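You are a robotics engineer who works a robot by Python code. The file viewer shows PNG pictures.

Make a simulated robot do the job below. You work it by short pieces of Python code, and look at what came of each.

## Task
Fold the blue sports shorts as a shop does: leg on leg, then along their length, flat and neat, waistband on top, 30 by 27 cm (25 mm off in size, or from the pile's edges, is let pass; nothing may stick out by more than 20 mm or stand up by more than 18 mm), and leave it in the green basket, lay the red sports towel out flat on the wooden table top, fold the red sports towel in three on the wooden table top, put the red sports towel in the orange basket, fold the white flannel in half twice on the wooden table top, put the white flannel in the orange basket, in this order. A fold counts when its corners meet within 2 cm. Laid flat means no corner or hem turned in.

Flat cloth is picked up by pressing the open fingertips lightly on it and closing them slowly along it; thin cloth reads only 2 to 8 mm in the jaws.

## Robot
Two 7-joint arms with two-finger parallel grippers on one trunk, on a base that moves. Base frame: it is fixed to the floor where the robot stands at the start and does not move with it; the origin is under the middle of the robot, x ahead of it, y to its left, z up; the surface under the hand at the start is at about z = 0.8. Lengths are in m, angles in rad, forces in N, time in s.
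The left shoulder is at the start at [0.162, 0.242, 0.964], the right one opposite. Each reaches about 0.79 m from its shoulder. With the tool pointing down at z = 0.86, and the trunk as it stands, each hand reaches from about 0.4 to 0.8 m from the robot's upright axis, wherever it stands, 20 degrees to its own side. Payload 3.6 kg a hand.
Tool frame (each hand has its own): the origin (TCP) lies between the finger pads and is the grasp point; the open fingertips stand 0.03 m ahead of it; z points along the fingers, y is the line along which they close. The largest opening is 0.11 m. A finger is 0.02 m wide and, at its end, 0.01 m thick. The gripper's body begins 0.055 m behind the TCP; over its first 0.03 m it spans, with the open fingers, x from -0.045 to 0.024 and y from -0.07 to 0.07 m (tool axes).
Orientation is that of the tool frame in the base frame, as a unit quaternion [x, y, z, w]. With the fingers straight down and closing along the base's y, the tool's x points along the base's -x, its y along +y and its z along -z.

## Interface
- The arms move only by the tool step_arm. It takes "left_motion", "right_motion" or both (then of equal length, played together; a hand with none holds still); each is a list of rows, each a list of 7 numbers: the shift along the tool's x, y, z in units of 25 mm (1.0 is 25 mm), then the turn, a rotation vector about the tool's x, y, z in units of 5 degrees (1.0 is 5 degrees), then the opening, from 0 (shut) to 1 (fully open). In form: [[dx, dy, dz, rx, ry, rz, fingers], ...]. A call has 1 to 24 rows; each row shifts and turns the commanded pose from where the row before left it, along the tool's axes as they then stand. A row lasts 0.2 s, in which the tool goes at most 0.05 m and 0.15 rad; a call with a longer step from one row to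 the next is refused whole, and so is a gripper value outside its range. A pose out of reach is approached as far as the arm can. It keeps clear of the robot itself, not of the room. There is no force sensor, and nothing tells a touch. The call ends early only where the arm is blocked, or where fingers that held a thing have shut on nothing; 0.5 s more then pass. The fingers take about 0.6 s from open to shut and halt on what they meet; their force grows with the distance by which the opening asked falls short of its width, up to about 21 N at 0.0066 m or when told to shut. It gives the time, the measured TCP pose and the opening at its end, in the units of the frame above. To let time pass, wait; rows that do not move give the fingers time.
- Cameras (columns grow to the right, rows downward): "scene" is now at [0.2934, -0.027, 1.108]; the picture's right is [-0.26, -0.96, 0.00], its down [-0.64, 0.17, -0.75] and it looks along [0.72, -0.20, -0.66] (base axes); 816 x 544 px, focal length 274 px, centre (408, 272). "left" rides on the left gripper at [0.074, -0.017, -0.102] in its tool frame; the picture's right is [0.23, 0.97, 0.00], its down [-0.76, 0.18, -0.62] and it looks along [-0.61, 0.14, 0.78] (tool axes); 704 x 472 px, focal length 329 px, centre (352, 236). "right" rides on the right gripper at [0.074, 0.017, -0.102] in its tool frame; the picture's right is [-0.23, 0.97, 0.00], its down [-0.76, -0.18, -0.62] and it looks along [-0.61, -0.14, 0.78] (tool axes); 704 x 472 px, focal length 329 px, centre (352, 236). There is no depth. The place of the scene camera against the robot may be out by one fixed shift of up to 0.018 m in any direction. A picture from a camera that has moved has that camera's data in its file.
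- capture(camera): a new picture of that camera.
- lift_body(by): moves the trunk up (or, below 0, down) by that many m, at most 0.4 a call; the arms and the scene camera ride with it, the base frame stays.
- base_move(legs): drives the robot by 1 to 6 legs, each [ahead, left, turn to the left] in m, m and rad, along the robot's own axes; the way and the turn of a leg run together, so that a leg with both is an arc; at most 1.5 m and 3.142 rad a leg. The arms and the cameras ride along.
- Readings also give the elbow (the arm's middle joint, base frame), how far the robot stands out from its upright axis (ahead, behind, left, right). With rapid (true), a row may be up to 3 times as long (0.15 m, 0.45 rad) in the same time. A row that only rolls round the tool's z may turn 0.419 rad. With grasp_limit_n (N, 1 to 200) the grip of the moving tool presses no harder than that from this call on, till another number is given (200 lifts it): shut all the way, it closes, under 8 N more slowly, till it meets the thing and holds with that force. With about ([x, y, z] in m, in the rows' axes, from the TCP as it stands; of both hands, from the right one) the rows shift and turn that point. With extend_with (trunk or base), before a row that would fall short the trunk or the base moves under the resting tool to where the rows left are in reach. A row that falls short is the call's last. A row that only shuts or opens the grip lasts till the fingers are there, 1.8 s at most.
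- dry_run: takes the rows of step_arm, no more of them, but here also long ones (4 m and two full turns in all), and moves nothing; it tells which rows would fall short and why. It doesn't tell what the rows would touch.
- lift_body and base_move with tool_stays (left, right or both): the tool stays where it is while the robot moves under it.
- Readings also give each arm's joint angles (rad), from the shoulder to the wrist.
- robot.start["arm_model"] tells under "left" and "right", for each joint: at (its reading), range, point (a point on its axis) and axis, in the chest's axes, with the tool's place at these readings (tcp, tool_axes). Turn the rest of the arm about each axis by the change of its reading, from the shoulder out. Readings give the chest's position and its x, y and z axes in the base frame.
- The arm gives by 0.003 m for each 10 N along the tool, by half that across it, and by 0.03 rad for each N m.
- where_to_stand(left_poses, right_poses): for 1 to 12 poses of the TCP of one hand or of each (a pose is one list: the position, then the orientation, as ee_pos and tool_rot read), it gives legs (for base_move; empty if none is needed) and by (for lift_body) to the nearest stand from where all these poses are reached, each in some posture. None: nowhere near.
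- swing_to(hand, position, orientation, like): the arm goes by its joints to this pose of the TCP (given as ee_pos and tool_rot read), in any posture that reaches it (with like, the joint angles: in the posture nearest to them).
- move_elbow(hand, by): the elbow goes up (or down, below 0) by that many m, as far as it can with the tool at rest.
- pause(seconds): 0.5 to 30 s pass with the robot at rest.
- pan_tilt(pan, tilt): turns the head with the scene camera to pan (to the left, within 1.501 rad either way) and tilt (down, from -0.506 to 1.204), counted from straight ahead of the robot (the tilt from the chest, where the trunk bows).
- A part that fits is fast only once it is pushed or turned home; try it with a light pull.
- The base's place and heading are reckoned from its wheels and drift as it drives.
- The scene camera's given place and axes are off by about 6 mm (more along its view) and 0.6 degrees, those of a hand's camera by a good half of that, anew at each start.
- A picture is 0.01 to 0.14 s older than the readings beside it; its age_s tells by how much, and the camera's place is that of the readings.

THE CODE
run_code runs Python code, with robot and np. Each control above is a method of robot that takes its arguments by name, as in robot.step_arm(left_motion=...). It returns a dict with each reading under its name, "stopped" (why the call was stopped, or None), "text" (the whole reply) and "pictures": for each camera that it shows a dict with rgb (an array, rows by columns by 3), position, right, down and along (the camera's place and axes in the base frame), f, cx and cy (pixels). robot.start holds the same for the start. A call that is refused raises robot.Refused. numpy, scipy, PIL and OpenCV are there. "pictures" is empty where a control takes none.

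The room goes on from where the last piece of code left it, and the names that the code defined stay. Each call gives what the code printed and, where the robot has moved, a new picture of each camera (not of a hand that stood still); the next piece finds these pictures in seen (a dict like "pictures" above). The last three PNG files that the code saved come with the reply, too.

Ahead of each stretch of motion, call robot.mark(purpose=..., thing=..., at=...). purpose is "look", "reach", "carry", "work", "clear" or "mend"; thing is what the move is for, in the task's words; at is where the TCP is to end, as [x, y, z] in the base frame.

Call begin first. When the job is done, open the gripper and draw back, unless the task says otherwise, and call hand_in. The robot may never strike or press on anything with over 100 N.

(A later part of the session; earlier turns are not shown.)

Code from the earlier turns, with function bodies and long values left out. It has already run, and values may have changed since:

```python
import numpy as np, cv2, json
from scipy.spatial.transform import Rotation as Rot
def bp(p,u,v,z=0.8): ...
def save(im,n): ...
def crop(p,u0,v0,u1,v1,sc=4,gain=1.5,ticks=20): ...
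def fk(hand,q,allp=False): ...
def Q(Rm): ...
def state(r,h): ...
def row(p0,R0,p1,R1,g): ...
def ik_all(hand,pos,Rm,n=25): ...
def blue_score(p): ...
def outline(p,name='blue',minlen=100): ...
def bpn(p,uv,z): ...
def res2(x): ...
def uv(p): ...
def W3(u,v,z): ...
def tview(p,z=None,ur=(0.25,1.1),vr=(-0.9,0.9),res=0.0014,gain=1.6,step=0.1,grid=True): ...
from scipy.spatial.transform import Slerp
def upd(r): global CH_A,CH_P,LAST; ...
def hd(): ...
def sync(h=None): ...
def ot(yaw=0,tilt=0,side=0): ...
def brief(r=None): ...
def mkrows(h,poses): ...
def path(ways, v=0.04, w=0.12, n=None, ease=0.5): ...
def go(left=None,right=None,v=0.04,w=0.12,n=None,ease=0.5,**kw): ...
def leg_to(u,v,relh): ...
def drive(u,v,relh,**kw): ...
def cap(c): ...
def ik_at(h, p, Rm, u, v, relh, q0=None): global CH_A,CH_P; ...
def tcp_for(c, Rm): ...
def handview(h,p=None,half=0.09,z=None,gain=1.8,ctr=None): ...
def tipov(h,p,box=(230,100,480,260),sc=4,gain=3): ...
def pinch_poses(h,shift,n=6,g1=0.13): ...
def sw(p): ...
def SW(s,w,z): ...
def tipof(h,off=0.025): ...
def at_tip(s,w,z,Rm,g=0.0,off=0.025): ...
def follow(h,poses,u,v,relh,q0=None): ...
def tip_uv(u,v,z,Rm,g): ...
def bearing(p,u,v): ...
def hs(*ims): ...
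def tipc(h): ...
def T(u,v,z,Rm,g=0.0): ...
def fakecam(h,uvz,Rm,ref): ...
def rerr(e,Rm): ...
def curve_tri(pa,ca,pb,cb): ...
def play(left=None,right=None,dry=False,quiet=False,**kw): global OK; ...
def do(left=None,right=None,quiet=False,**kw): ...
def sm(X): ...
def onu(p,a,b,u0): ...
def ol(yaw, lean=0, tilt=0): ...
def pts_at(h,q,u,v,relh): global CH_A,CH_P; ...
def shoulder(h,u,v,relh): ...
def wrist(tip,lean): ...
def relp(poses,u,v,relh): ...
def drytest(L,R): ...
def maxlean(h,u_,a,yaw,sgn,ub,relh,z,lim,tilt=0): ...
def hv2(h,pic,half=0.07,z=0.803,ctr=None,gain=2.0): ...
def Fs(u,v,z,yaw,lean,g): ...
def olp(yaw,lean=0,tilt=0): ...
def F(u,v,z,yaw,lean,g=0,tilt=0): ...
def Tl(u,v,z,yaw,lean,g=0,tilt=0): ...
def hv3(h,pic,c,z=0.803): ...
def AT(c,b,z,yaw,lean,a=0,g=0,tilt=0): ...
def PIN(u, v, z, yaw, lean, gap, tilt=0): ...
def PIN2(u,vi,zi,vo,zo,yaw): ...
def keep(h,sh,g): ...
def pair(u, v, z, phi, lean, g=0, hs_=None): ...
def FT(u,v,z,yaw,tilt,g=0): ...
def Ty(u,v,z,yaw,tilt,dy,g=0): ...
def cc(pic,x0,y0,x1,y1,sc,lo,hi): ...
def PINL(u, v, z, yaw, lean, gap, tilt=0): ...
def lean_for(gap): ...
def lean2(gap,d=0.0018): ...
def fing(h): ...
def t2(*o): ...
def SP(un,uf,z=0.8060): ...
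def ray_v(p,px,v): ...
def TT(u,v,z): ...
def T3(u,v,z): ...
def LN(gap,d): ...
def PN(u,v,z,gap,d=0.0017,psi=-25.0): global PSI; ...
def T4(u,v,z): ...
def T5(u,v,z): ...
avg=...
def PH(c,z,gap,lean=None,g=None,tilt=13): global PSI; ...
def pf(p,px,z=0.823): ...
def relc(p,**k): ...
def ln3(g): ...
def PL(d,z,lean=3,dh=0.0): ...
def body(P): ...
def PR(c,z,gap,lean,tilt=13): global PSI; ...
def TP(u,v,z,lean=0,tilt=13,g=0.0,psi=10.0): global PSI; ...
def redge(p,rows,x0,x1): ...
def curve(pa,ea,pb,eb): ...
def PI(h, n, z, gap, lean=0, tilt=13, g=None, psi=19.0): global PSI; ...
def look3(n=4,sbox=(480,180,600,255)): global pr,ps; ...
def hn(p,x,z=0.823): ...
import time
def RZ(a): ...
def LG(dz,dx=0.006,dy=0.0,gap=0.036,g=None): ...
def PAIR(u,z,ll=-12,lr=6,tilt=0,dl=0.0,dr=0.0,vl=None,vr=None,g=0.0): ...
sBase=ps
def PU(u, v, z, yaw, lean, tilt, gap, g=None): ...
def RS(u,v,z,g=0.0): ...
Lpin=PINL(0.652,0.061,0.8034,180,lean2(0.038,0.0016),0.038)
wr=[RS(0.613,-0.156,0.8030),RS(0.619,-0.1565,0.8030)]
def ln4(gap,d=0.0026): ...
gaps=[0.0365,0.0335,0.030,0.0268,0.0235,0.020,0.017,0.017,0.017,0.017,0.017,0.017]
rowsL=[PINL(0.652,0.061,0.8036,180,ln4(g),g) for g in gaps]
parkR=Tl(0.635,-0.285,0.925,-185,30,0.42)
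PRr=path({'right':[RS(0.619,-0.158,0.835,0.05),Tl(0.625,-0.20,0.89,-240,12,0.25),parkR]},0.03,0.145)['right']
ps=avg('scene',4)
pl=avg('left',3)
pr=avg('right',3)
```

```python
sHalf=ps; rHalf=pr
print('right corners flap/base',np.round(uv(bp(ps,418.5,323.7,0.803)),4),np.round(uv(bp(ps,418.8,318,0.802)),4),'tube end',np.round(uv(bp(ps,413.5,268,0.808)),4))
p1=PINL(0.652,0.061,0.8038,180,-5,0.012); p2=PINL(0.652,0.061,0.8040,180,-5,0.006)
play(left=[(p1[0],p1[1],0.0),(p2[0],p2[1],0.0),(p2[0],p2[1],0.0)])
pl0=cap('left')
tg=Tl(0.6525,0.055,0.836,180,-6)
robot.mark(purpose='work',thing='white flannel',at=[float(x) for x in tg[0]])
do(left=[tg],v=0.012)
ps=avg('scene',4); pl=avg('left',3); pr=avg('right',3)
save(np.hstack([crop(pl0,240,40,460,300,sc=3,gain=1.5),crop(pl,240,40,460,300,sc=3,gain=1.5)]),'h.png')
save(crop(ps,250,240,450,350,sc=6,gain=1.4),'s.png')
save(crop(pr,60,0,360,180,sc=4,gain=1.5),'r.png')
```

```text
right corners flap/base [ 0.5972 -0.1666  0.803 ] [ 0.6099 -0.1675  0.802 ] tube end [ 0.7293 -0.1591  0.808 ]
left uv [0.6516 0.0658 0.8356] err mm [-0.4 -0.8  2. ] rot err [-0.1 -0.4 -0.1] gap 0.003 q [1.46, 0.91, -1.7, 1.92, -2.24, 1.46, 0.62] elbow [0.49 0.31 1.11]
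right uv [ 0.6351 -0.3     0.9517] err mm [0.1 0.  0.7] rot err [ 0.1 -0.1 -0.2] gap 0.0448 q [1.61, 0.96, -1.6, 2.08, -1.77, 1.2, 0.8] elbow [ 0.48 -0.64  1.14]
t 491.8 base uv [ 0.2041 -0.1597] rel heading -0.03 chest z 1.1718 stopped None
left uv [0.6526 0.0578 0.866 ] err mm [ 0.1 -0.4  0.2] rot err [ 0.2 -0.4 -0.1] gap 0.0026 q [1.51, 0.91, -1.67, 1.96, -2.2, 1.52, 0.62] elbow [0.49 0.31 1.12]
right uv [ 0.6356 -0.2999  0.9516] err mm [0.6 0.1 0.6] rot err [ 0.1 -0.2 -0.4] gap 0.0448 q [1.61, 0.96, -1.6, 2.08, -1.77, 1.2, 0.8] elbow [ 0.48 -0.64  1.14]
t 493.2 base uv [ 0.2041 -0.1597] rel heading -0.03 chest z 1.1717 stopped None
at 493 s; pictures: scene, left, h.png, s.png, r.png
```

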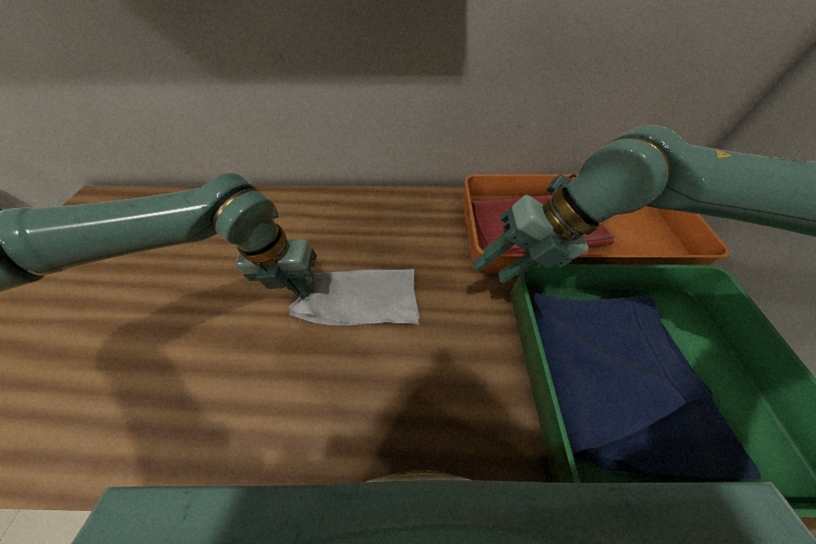

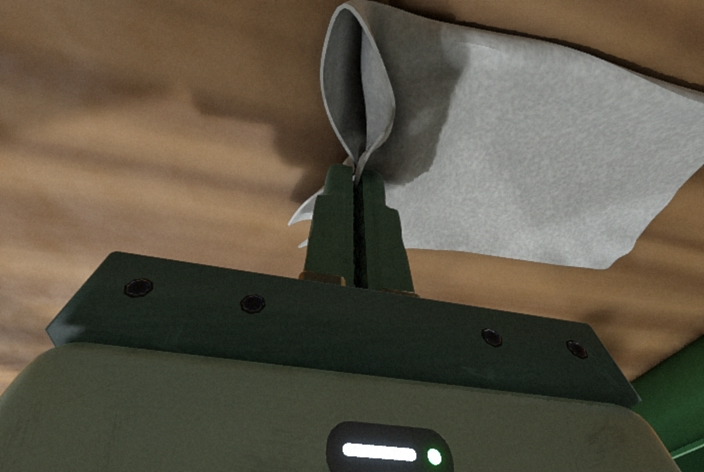

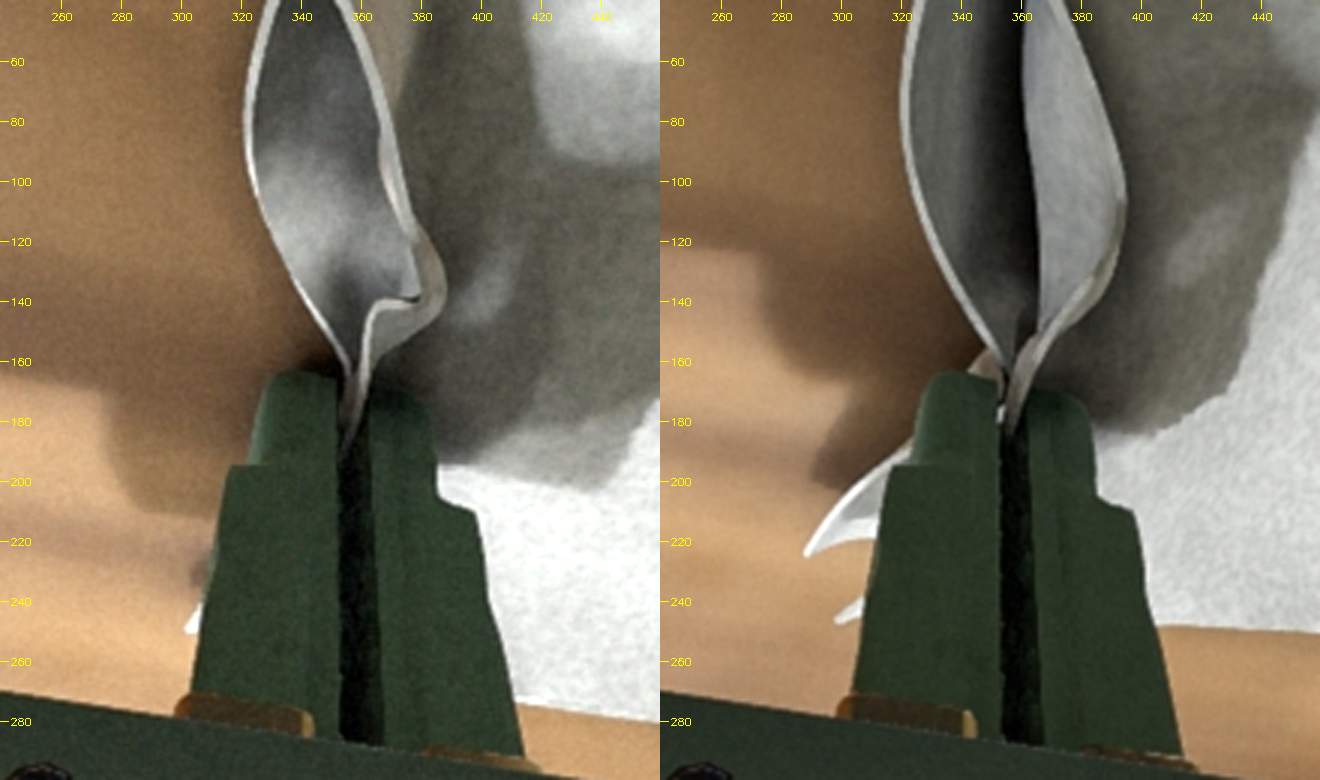

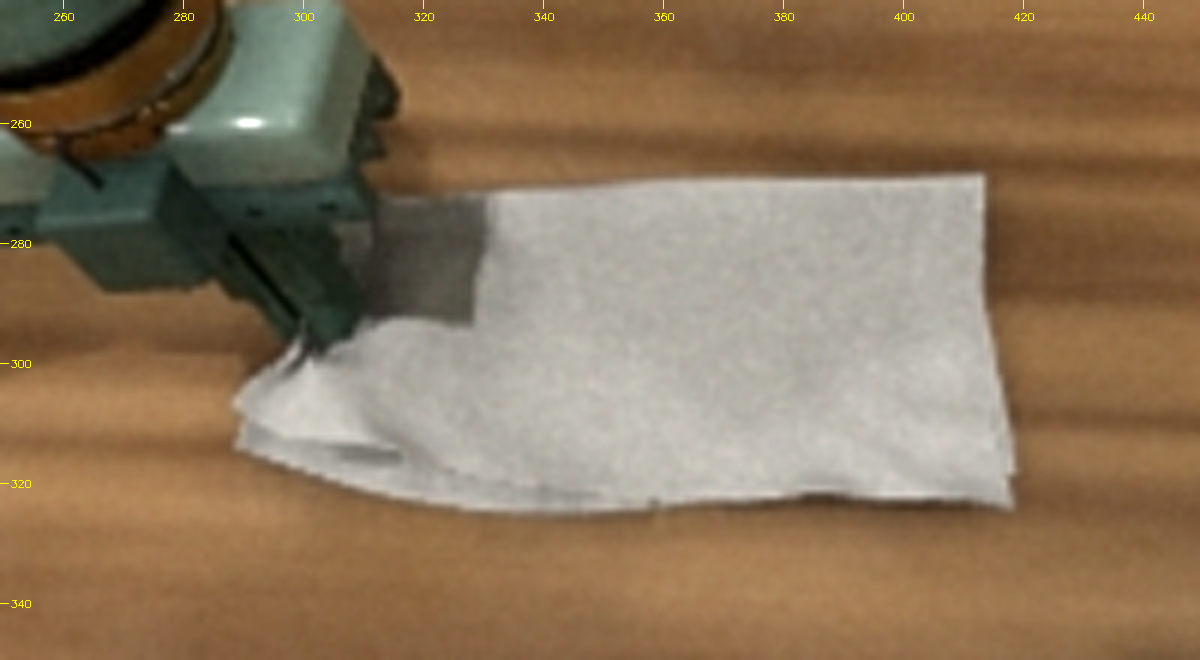

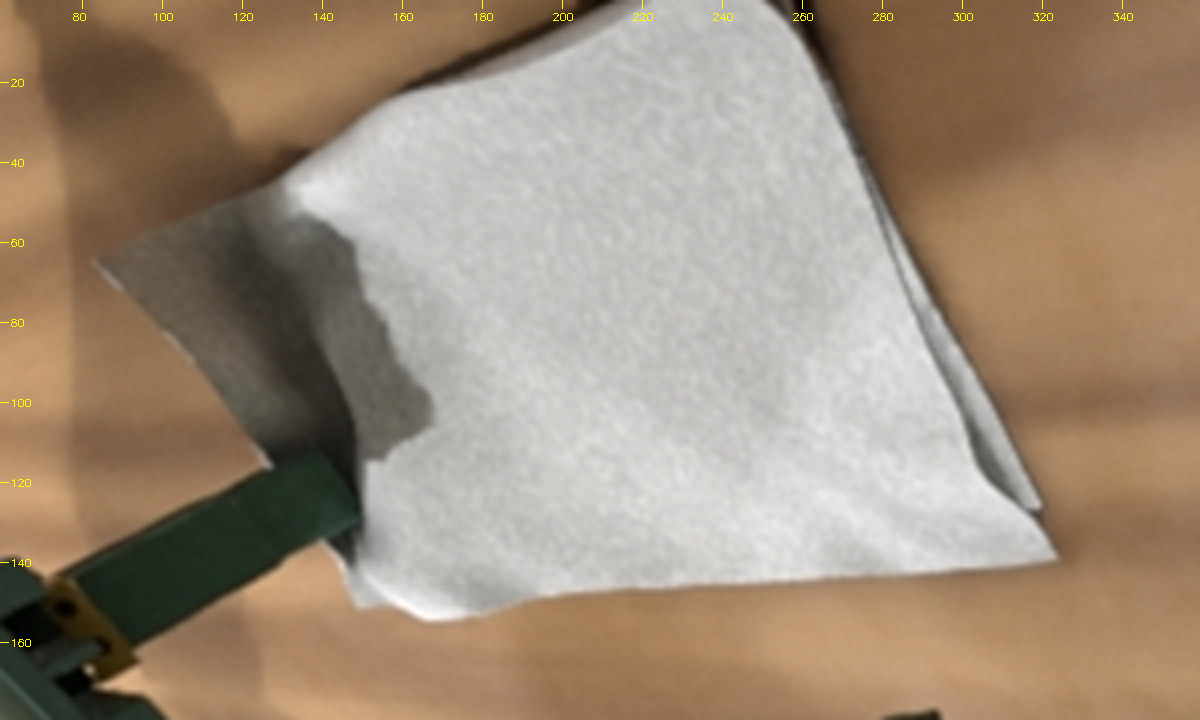

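```python
wl=[Tl(0.653,0.030,0.868,180,-3),Tl(0.654,-0.015,0.892,180,4),Tl(0.655,-0.062,0.888,180,11),Tl(0.656,-0.104,0.862,180,17),Tl(0.656,-0.130,0.834,180,20)]
parkR2=Tl(0.630,-0.345,0.945,-185,32,0.42)
def lerpP(a,b_,s): return (a[0]*(1-s)+b_[0]*s,Slerp([0,1],Rot.from_matrix([a[1],b_[1]]))(s).as_matrix(),a[2]*(1-s)+b_[2]*s)
wr=[lerpP(parkR,parkR2,s) for s in (0.25,0.55,0.85,1.0,1.0)]
robot.mark(purpose='work',thing='white flannel',at=[float(x) for x in Tl(0.656,-0.145,0.812,180,8)[0]])
do(left=wl,right=wr,v=0.018,w=0.09)
ps=avg('scene',6); pl=avg('left',3); pr=avg('right',3)
save(crop(pl,160,0,600,300,sc=3,gain=1.5),'h.png')
save(crop(ps,320,240,470,350,sc=7,gain=1.4),'s.png')
save(crop(pr,100,0,400,200,sc=4,gain=1.5),'r.png')
```

```text
left uv [ 0.6559 -0.1404  0.8626] err mm [-0.1 -0.1  0.4] rot err [-0.3 -0.3 -0.4] gap 0.0024 q [1.64, 0.04, -1.87, 1.47, -2.32, 1.96, 0.82] elbow [0.6  0.06 1.13]
right uv [ 0.6301 -0.3609  0.9709] err mm [ 0.1 -0.   0.5] rot err [ 0.3 -0.1  0.2] gap 0.0448 q [1.61, 1.16, -1.56, 2.08, -1.64, 1.26, 0.56] elbow [ 0.43 -0.68  1.15]
t 496.8 base uv [ 0.2041 -0.1597] rel heading -0.03 chest z 1.1718 stopped None
at 497 s; pictures: scene, right, left, h.png, s.png, r.png
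```

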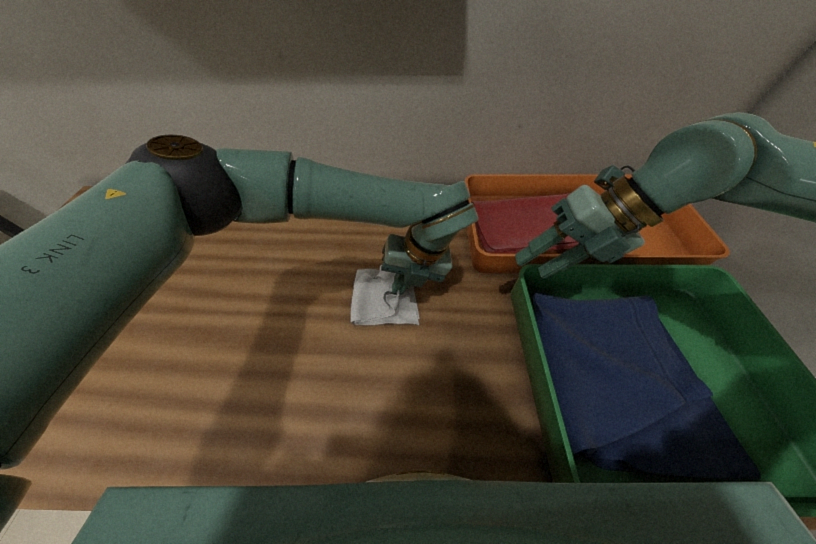

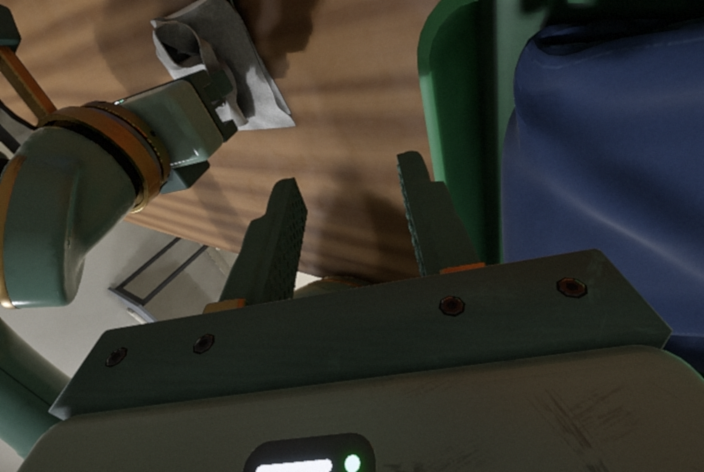

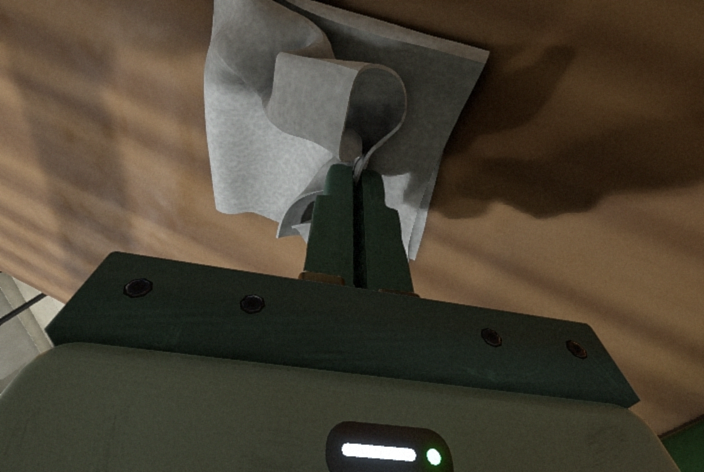

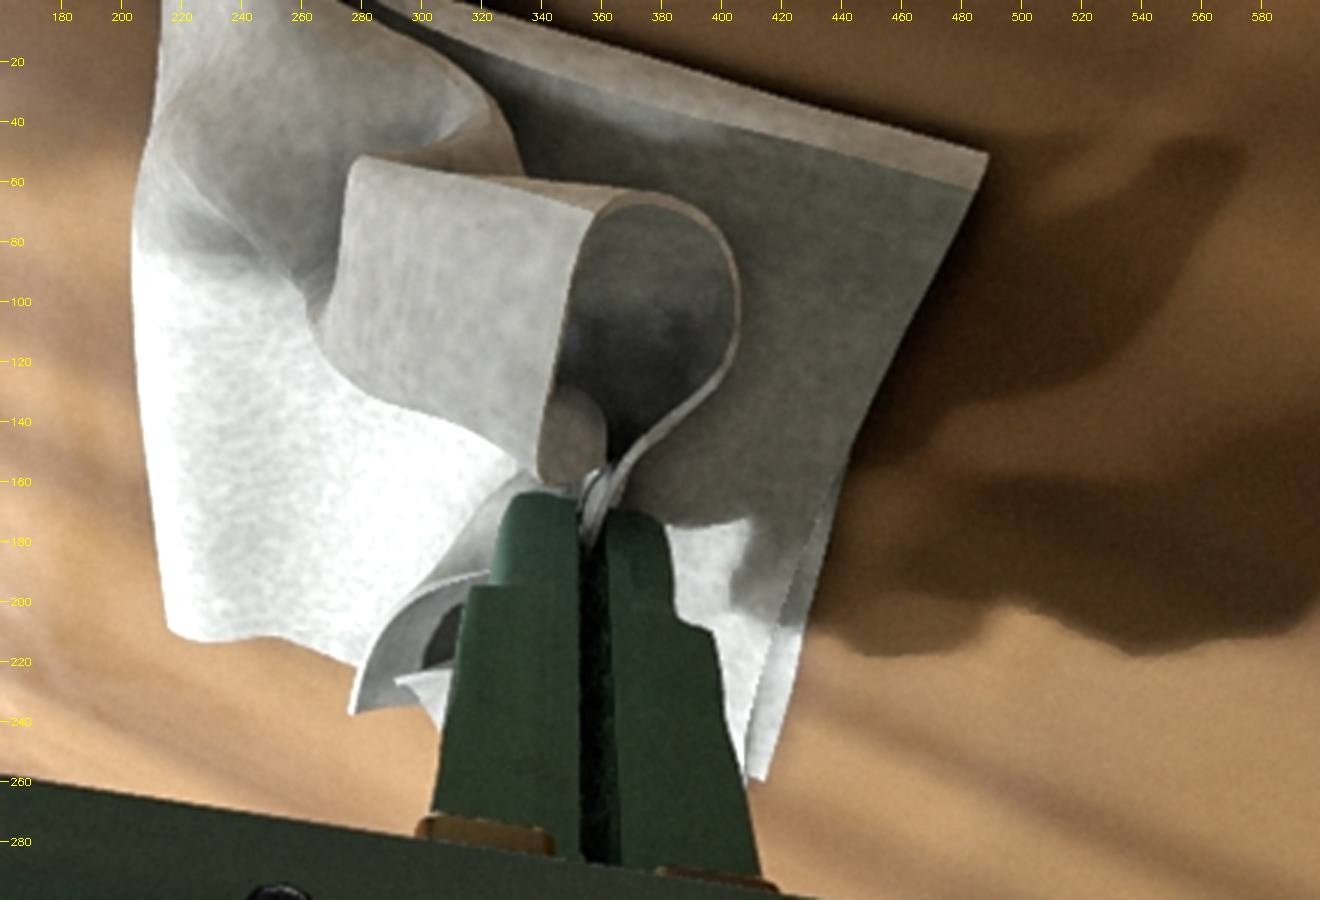

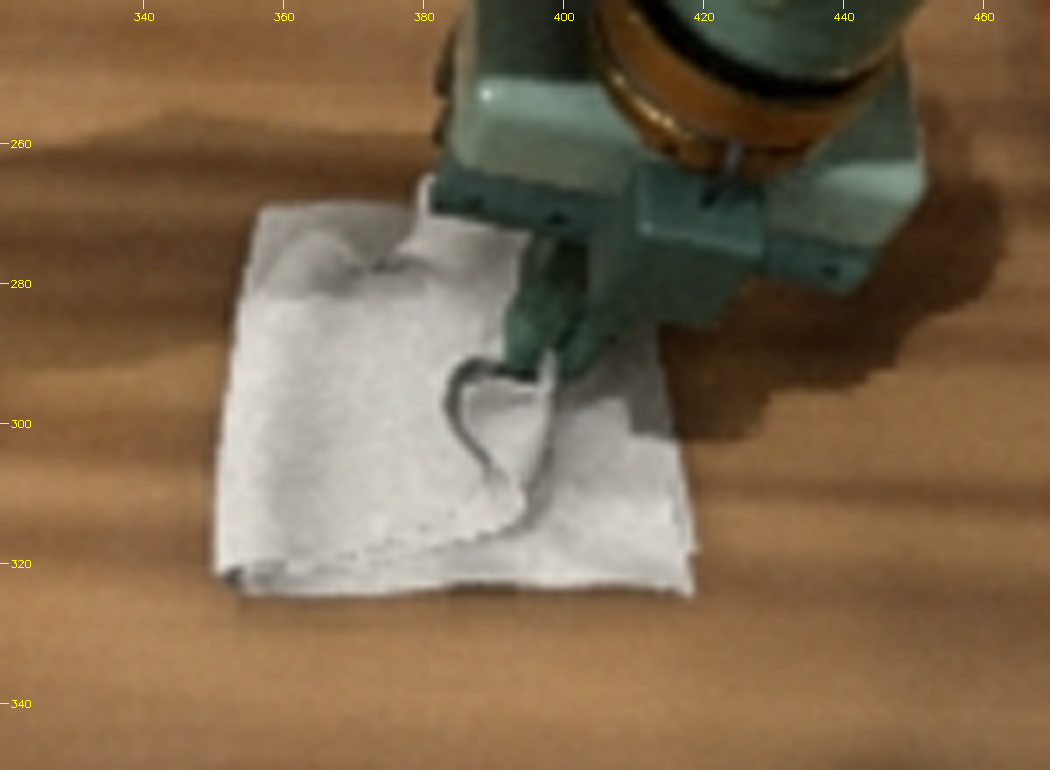

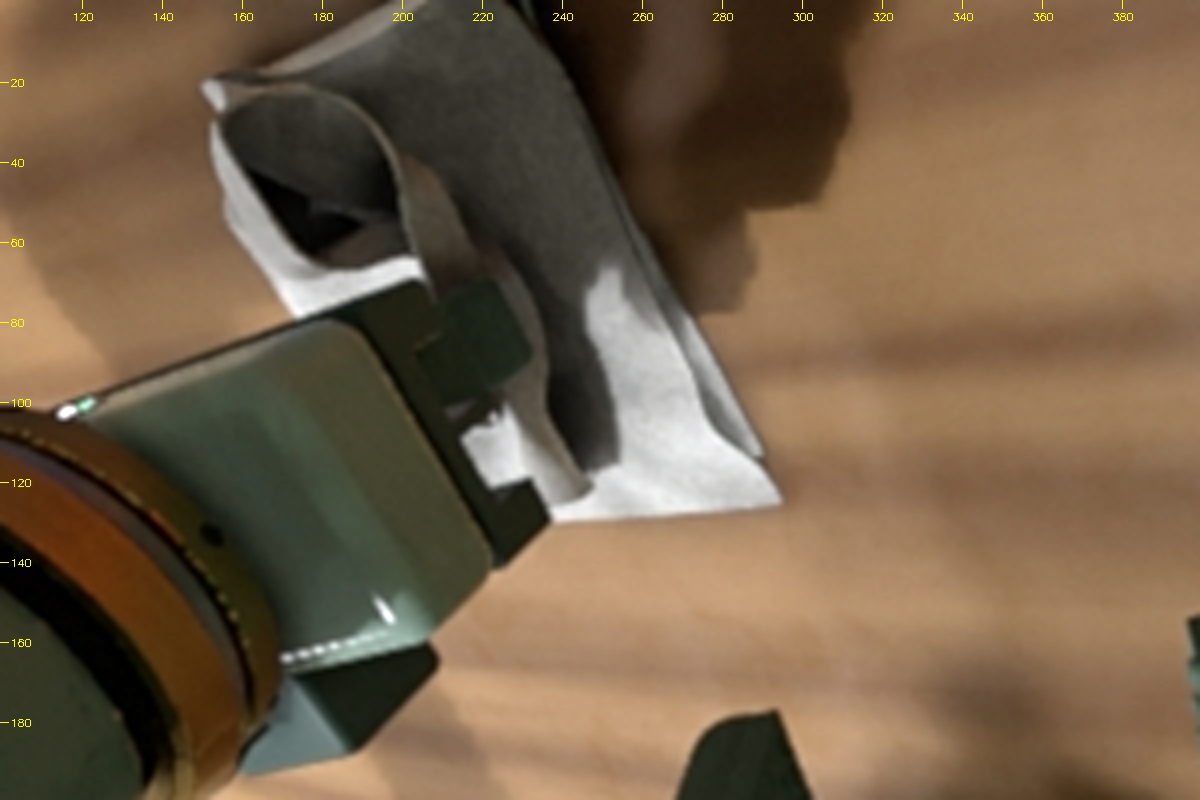

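```python
parkR3=Tl(0.615,-0.435,0.965,-185,32,0.42)
wl=[Tl(0.656,-0.138,0.833,180,32),Tl(0.656,-0.147,0.827,180,47)]
wr=[lerpP(parkR2,parkR3,0.7),parkR3]
print(np.round(body(wl[-1]),3).tolist(), 'wrist',uv(wl[-1][0]-0.19*wl[-1][1][:,2]))
do(left=wl,right=wr,v=0.022,w=0.08)
time.sleep(0.8)
ps=avg('scene',6); pl=avg('left',3); pr=avg('right',3)
save(crop(pl,160,0,600,300,sc=3,gain=1.5),'h.png')
save(crop(ps,320,240,470,350,sc=7,gain=1.4),'s.png')
```

```text
[[0.611, -0.161, 0.936], [0.611, -0.183, 0.957], [0.611, -0.257, 0.834], [0.611, -0.279, 0.854], [0.68, -0.161, 0.936], [0.68, -0.183, 0.957], [0.68, -0.257, 0.834], [0.68, -0.279, 0.854]] wrist [ 0.656      -0.30789781  0.97703964]
left uv [ 0.6559 -0.1695  0.848 ] err mm [-0.1 -0.5  0.5] rot err [-0.1 -0.1  0. ] gap 0.0024 q [1.53, -0.41, -2.08, 0.85, -2.61, 2.47, 0.33] elbow [ 0.55 -0.07  1.1 ]
right uv [ 0.6154 -0.4506  0.9902] err mm [ 0.4  0.3 -0.2] rot err [ 0.4 -0.3  0.2] gap 0.0448 q [1.64, 1.39, -1.52, 2.04, -1.55, 1.44, 0.22] elbow [ 0.37 -0.7   1.16]
t 498.8 base uv [ 0.2041 -0.1597] rel heading -0.03 chest z 1.1711 stopped None
at 499 s; pictures: scene, right, left, h.png, s.png
```

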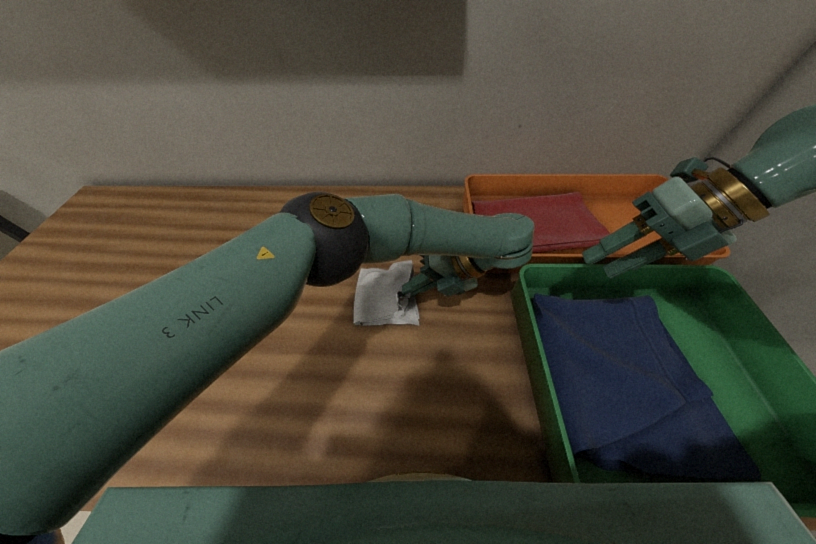

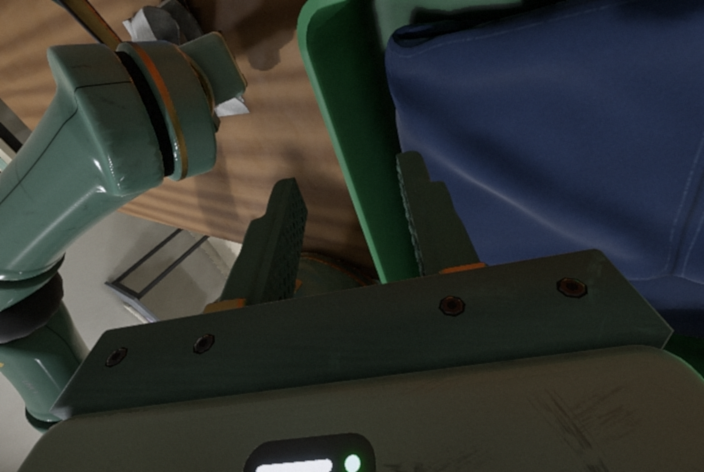

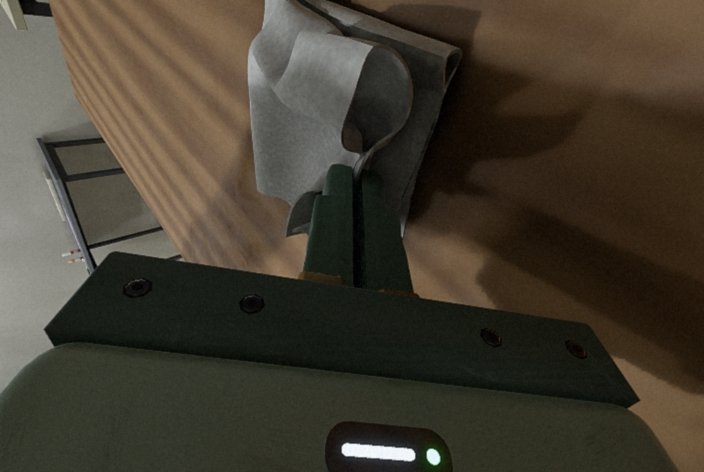

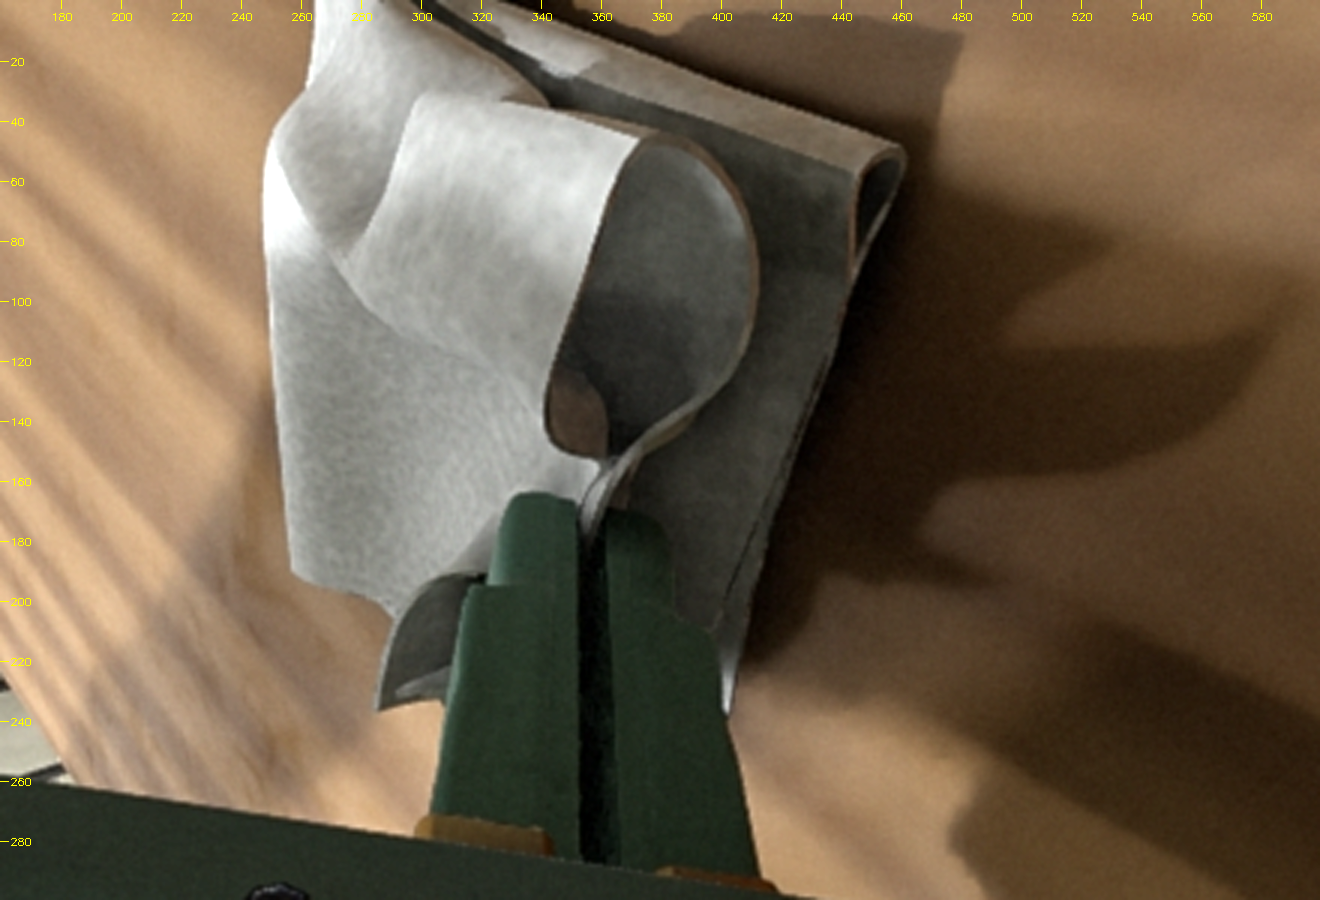

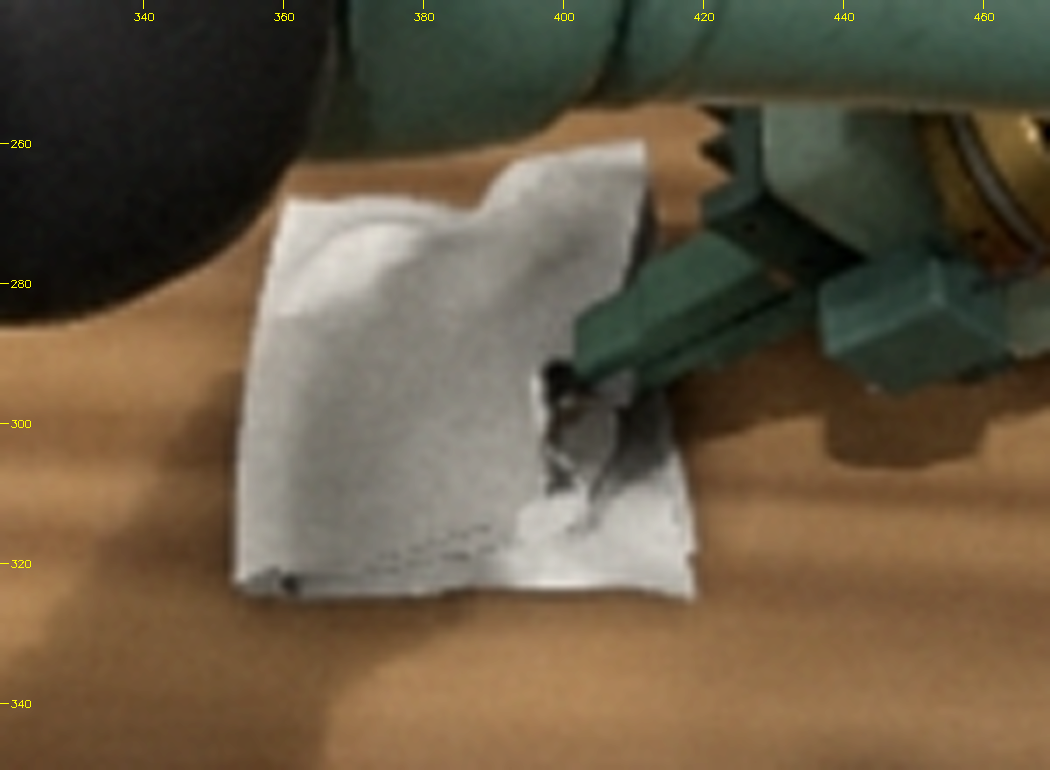

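```python
for px in [(353,322),(354,300),(356.5,285),(359.8,268.5)]: print('crease',np.round(uv(bp(ps,*px,0.808)),4))
print('right',np.round(uv(bp(ps,418.5,325,0.803)),4),np.round(uv(bp(ps,418.8,318,0.802)),4),np.round(uv(bp(sHalf,413.5,268,0.808)),4))
print('left before',np.round(uv(bp(sHalf,288.5,323.5,0.802)),4),np.round(uv(bp(sBase,288.5,324.2,0.801)),4))
print('upper tube end',t2((ps,411.5,259.5),(pl,385,45)),'lower',np.round(uv(bp(pl,460,50,0.806)),4))
print('top corner',t2((ps,396,292),(pl,285.5,237)))
print('crease by hand cam',[np.round(uv(bp(pl,*x,0.812)),4) for x in [(256.5,189),(250,110),(247,60)]],'bottom corner',np.round(uv(bp(pl,402,238,0.802)),4))
```

```text
crease [ 0.6002 -0.0385  0.808 ]
crease [ 0.6495 -0.0352  0.808 ]
crease [ 0.6861 -0.0366  0.808 ]
crease [ 0.7298 -0.0395  0.808 ]
right [ 0.5944 -0.1668  0.803 ] [ 0.6099 -0.1678  0.802 ] [ 0.7293 -0.1591  0.808 ]
left before [0.6014 0.0916 0.802 ] [0.6003 0.0918 0.801 ]
upper tube end (array([ 0.7192, -0.1576,  0.8468]), [array([1.3, 1.4]), array([ -8. , -12.3])]) lower [ 0.7187 -0.1621  0.806 ]
top corner (array([ 0.6331, -0.1311,  0.8556]), [array([3.5, 2.5]), array([-11.9, -12.7])])
crease by hand cam [array([ 0.5913, -0.0455,  0.812 ]), array([ 0.6454, -0.0313,  0.812 ]), array([ 0.6746, -0.025 ,  0.812 ])] bottom corner [ 0.6324 -0.1681  0.802 ]
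at 499 s; pictures: none, as the robot has not moved
```

```python
a=Tl(0.655,-0.152,0.819,180,40)
rel=[Tl(0.655,-0.153,0.820,180,39,0.13),Tl(0.655,-0.157,0.823,180,37,0.17),Tl(0.655,-0.164,0.828,180,34,0.20),Tl(0.655,-0.172,0.837,180,30,0.22),Tl(0.655,-0.176,0.852,180,24,0.24),Tl(0.655,-0.172,0.868,180,17,0.25),Tl(0.655,-0.160,0.880,180,10,0.25)]
go(left=[a]+rel,dry=True); print(OK)
if OK:
    do(left=[a],v=0.008,w=0.06,quiet=True)
    robot.mark(purpose='clear',thing='white flannel',at=[float(x) for x in rel[-1][0]])
    play(left=rel)
    time.sleep(1.5)
    ps=avg('scene',6); pl=avg('left',3); pr=avg('right',3)
    save(crop(pl,120,0,520,300,sc=3,gain=1.5),'h.png')
    save(crop(ps,320,240,470,350,sc=7,gain=1.4),'s.png')
    save(crop(pr,100,0,340,180,sc=5,gain=1.5),'r.png')
```

```text
True
left uv [ 0.6544 -0.1653  0.9094] err mm [-0.6 -0.1 -0.1] rot err [-0.2  0.  -0.2] gap 0.0276 q [1.57, 0.1, -1.61, 1.56, -2.46, 2.08, 0.75] elbow [0.59 0.08 1.12]
right uv [ 0.6152 -0.4507  0.9906] err mm [0.2 0.2 0.2] rot err [ 0.4 -0.3  0.2] gap 0.0448 q [1.64, 1.39, -1.52, 2.04, -1.55, 1.44, 0.22] elbow [ 0.37 -0.7   1.16]
t 501.9 base uv [ 0.2041 -0.1597] rel heading -0.03 chest z 1.1712 stopped None
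at 502 s; pictures: scene, left, h.png, s.png, r.png
```

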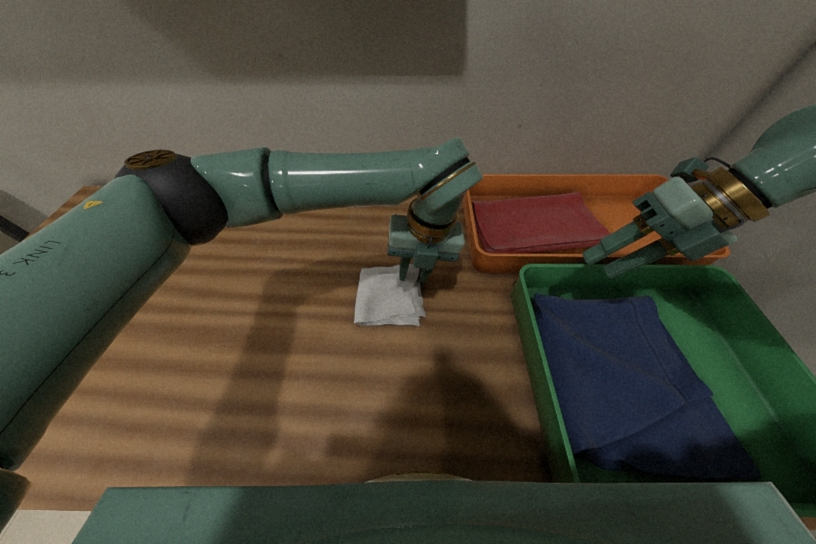

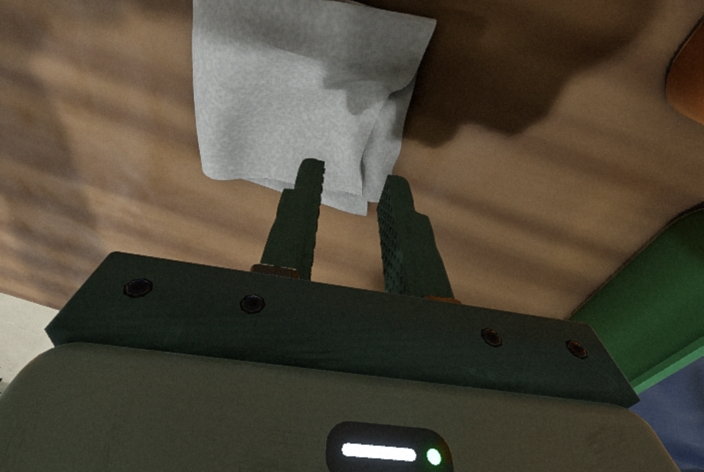

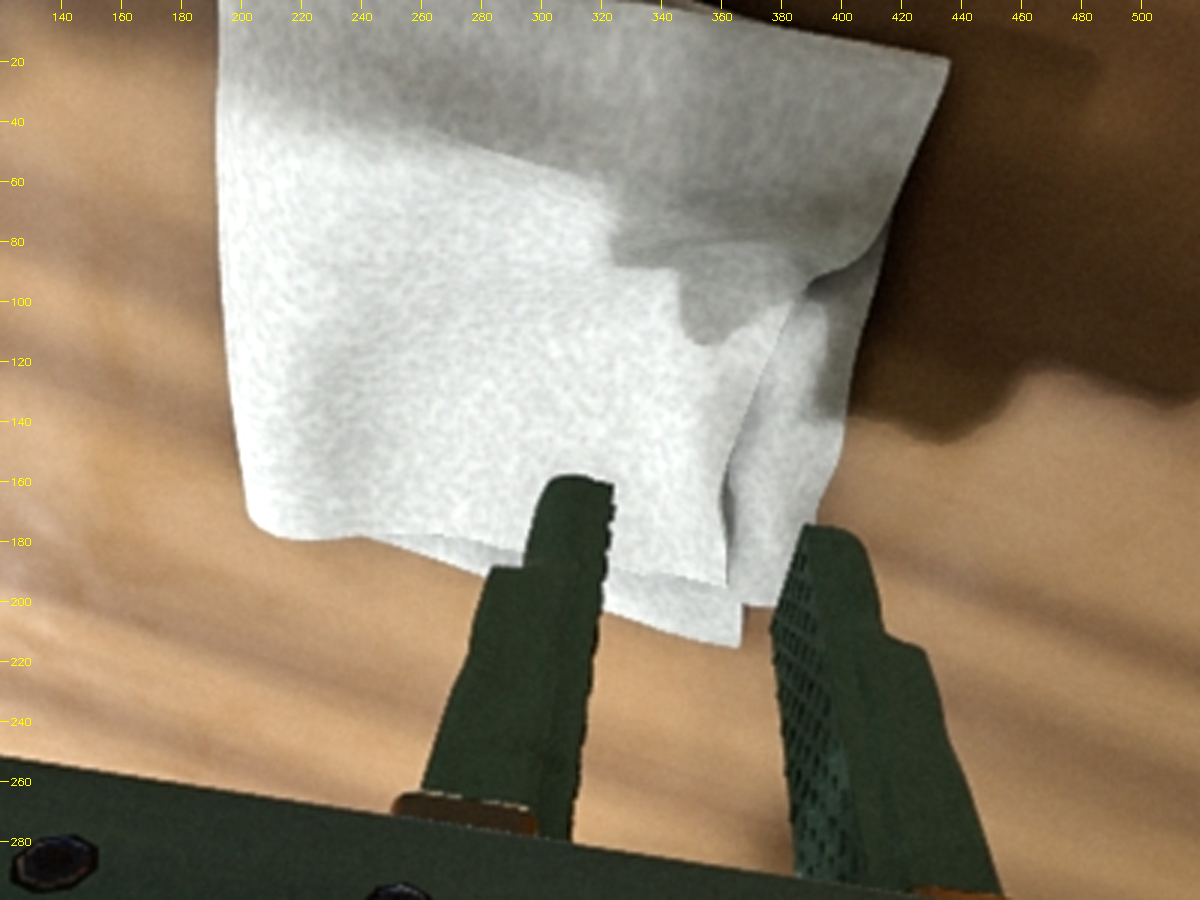

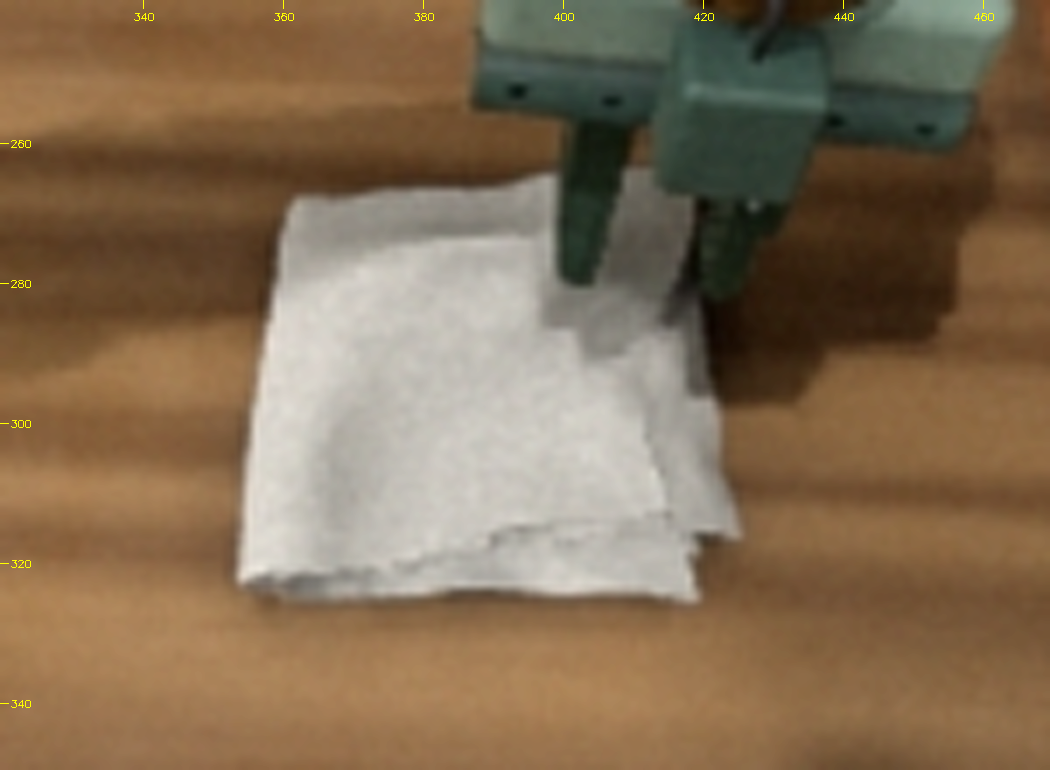

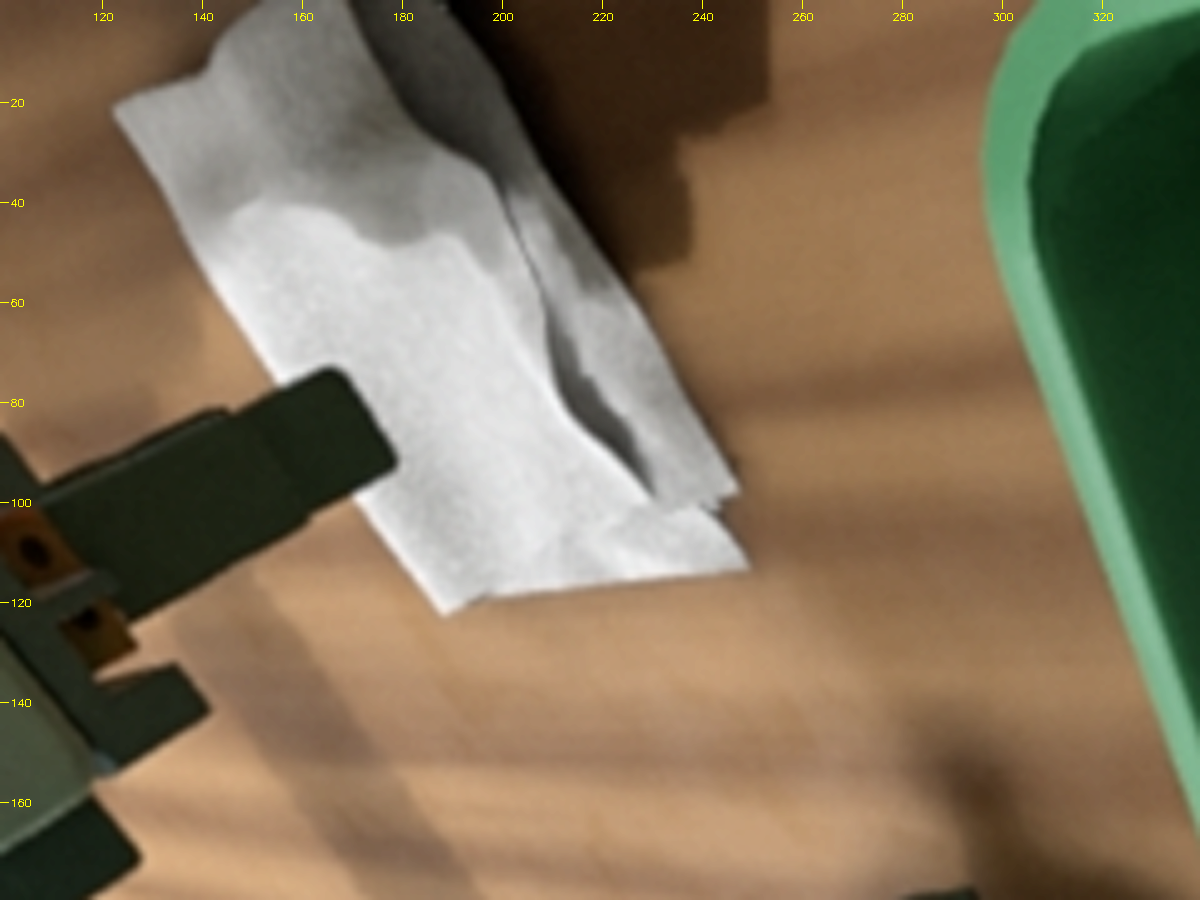

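```python
ps=avg('scene',16); pl=avg('left',8); pr=avg('right',10)
save(cc(pl,335,165,405,230,13,90,190),'h.png')
save(cc(ps,395,295,435,335,22,70,210),'s.png')
save(cc(pr,205,80,265,125,17,60,200),'r.png')
print(uv(pl['position']),uv(pr['position']))
```

```text
[ 0.72867648 -0.16590342  1.01135959] [ 0.68579577 -0.52124494  1.06042854]
at 502 s; pictures: h.png, s.png, r.png
```

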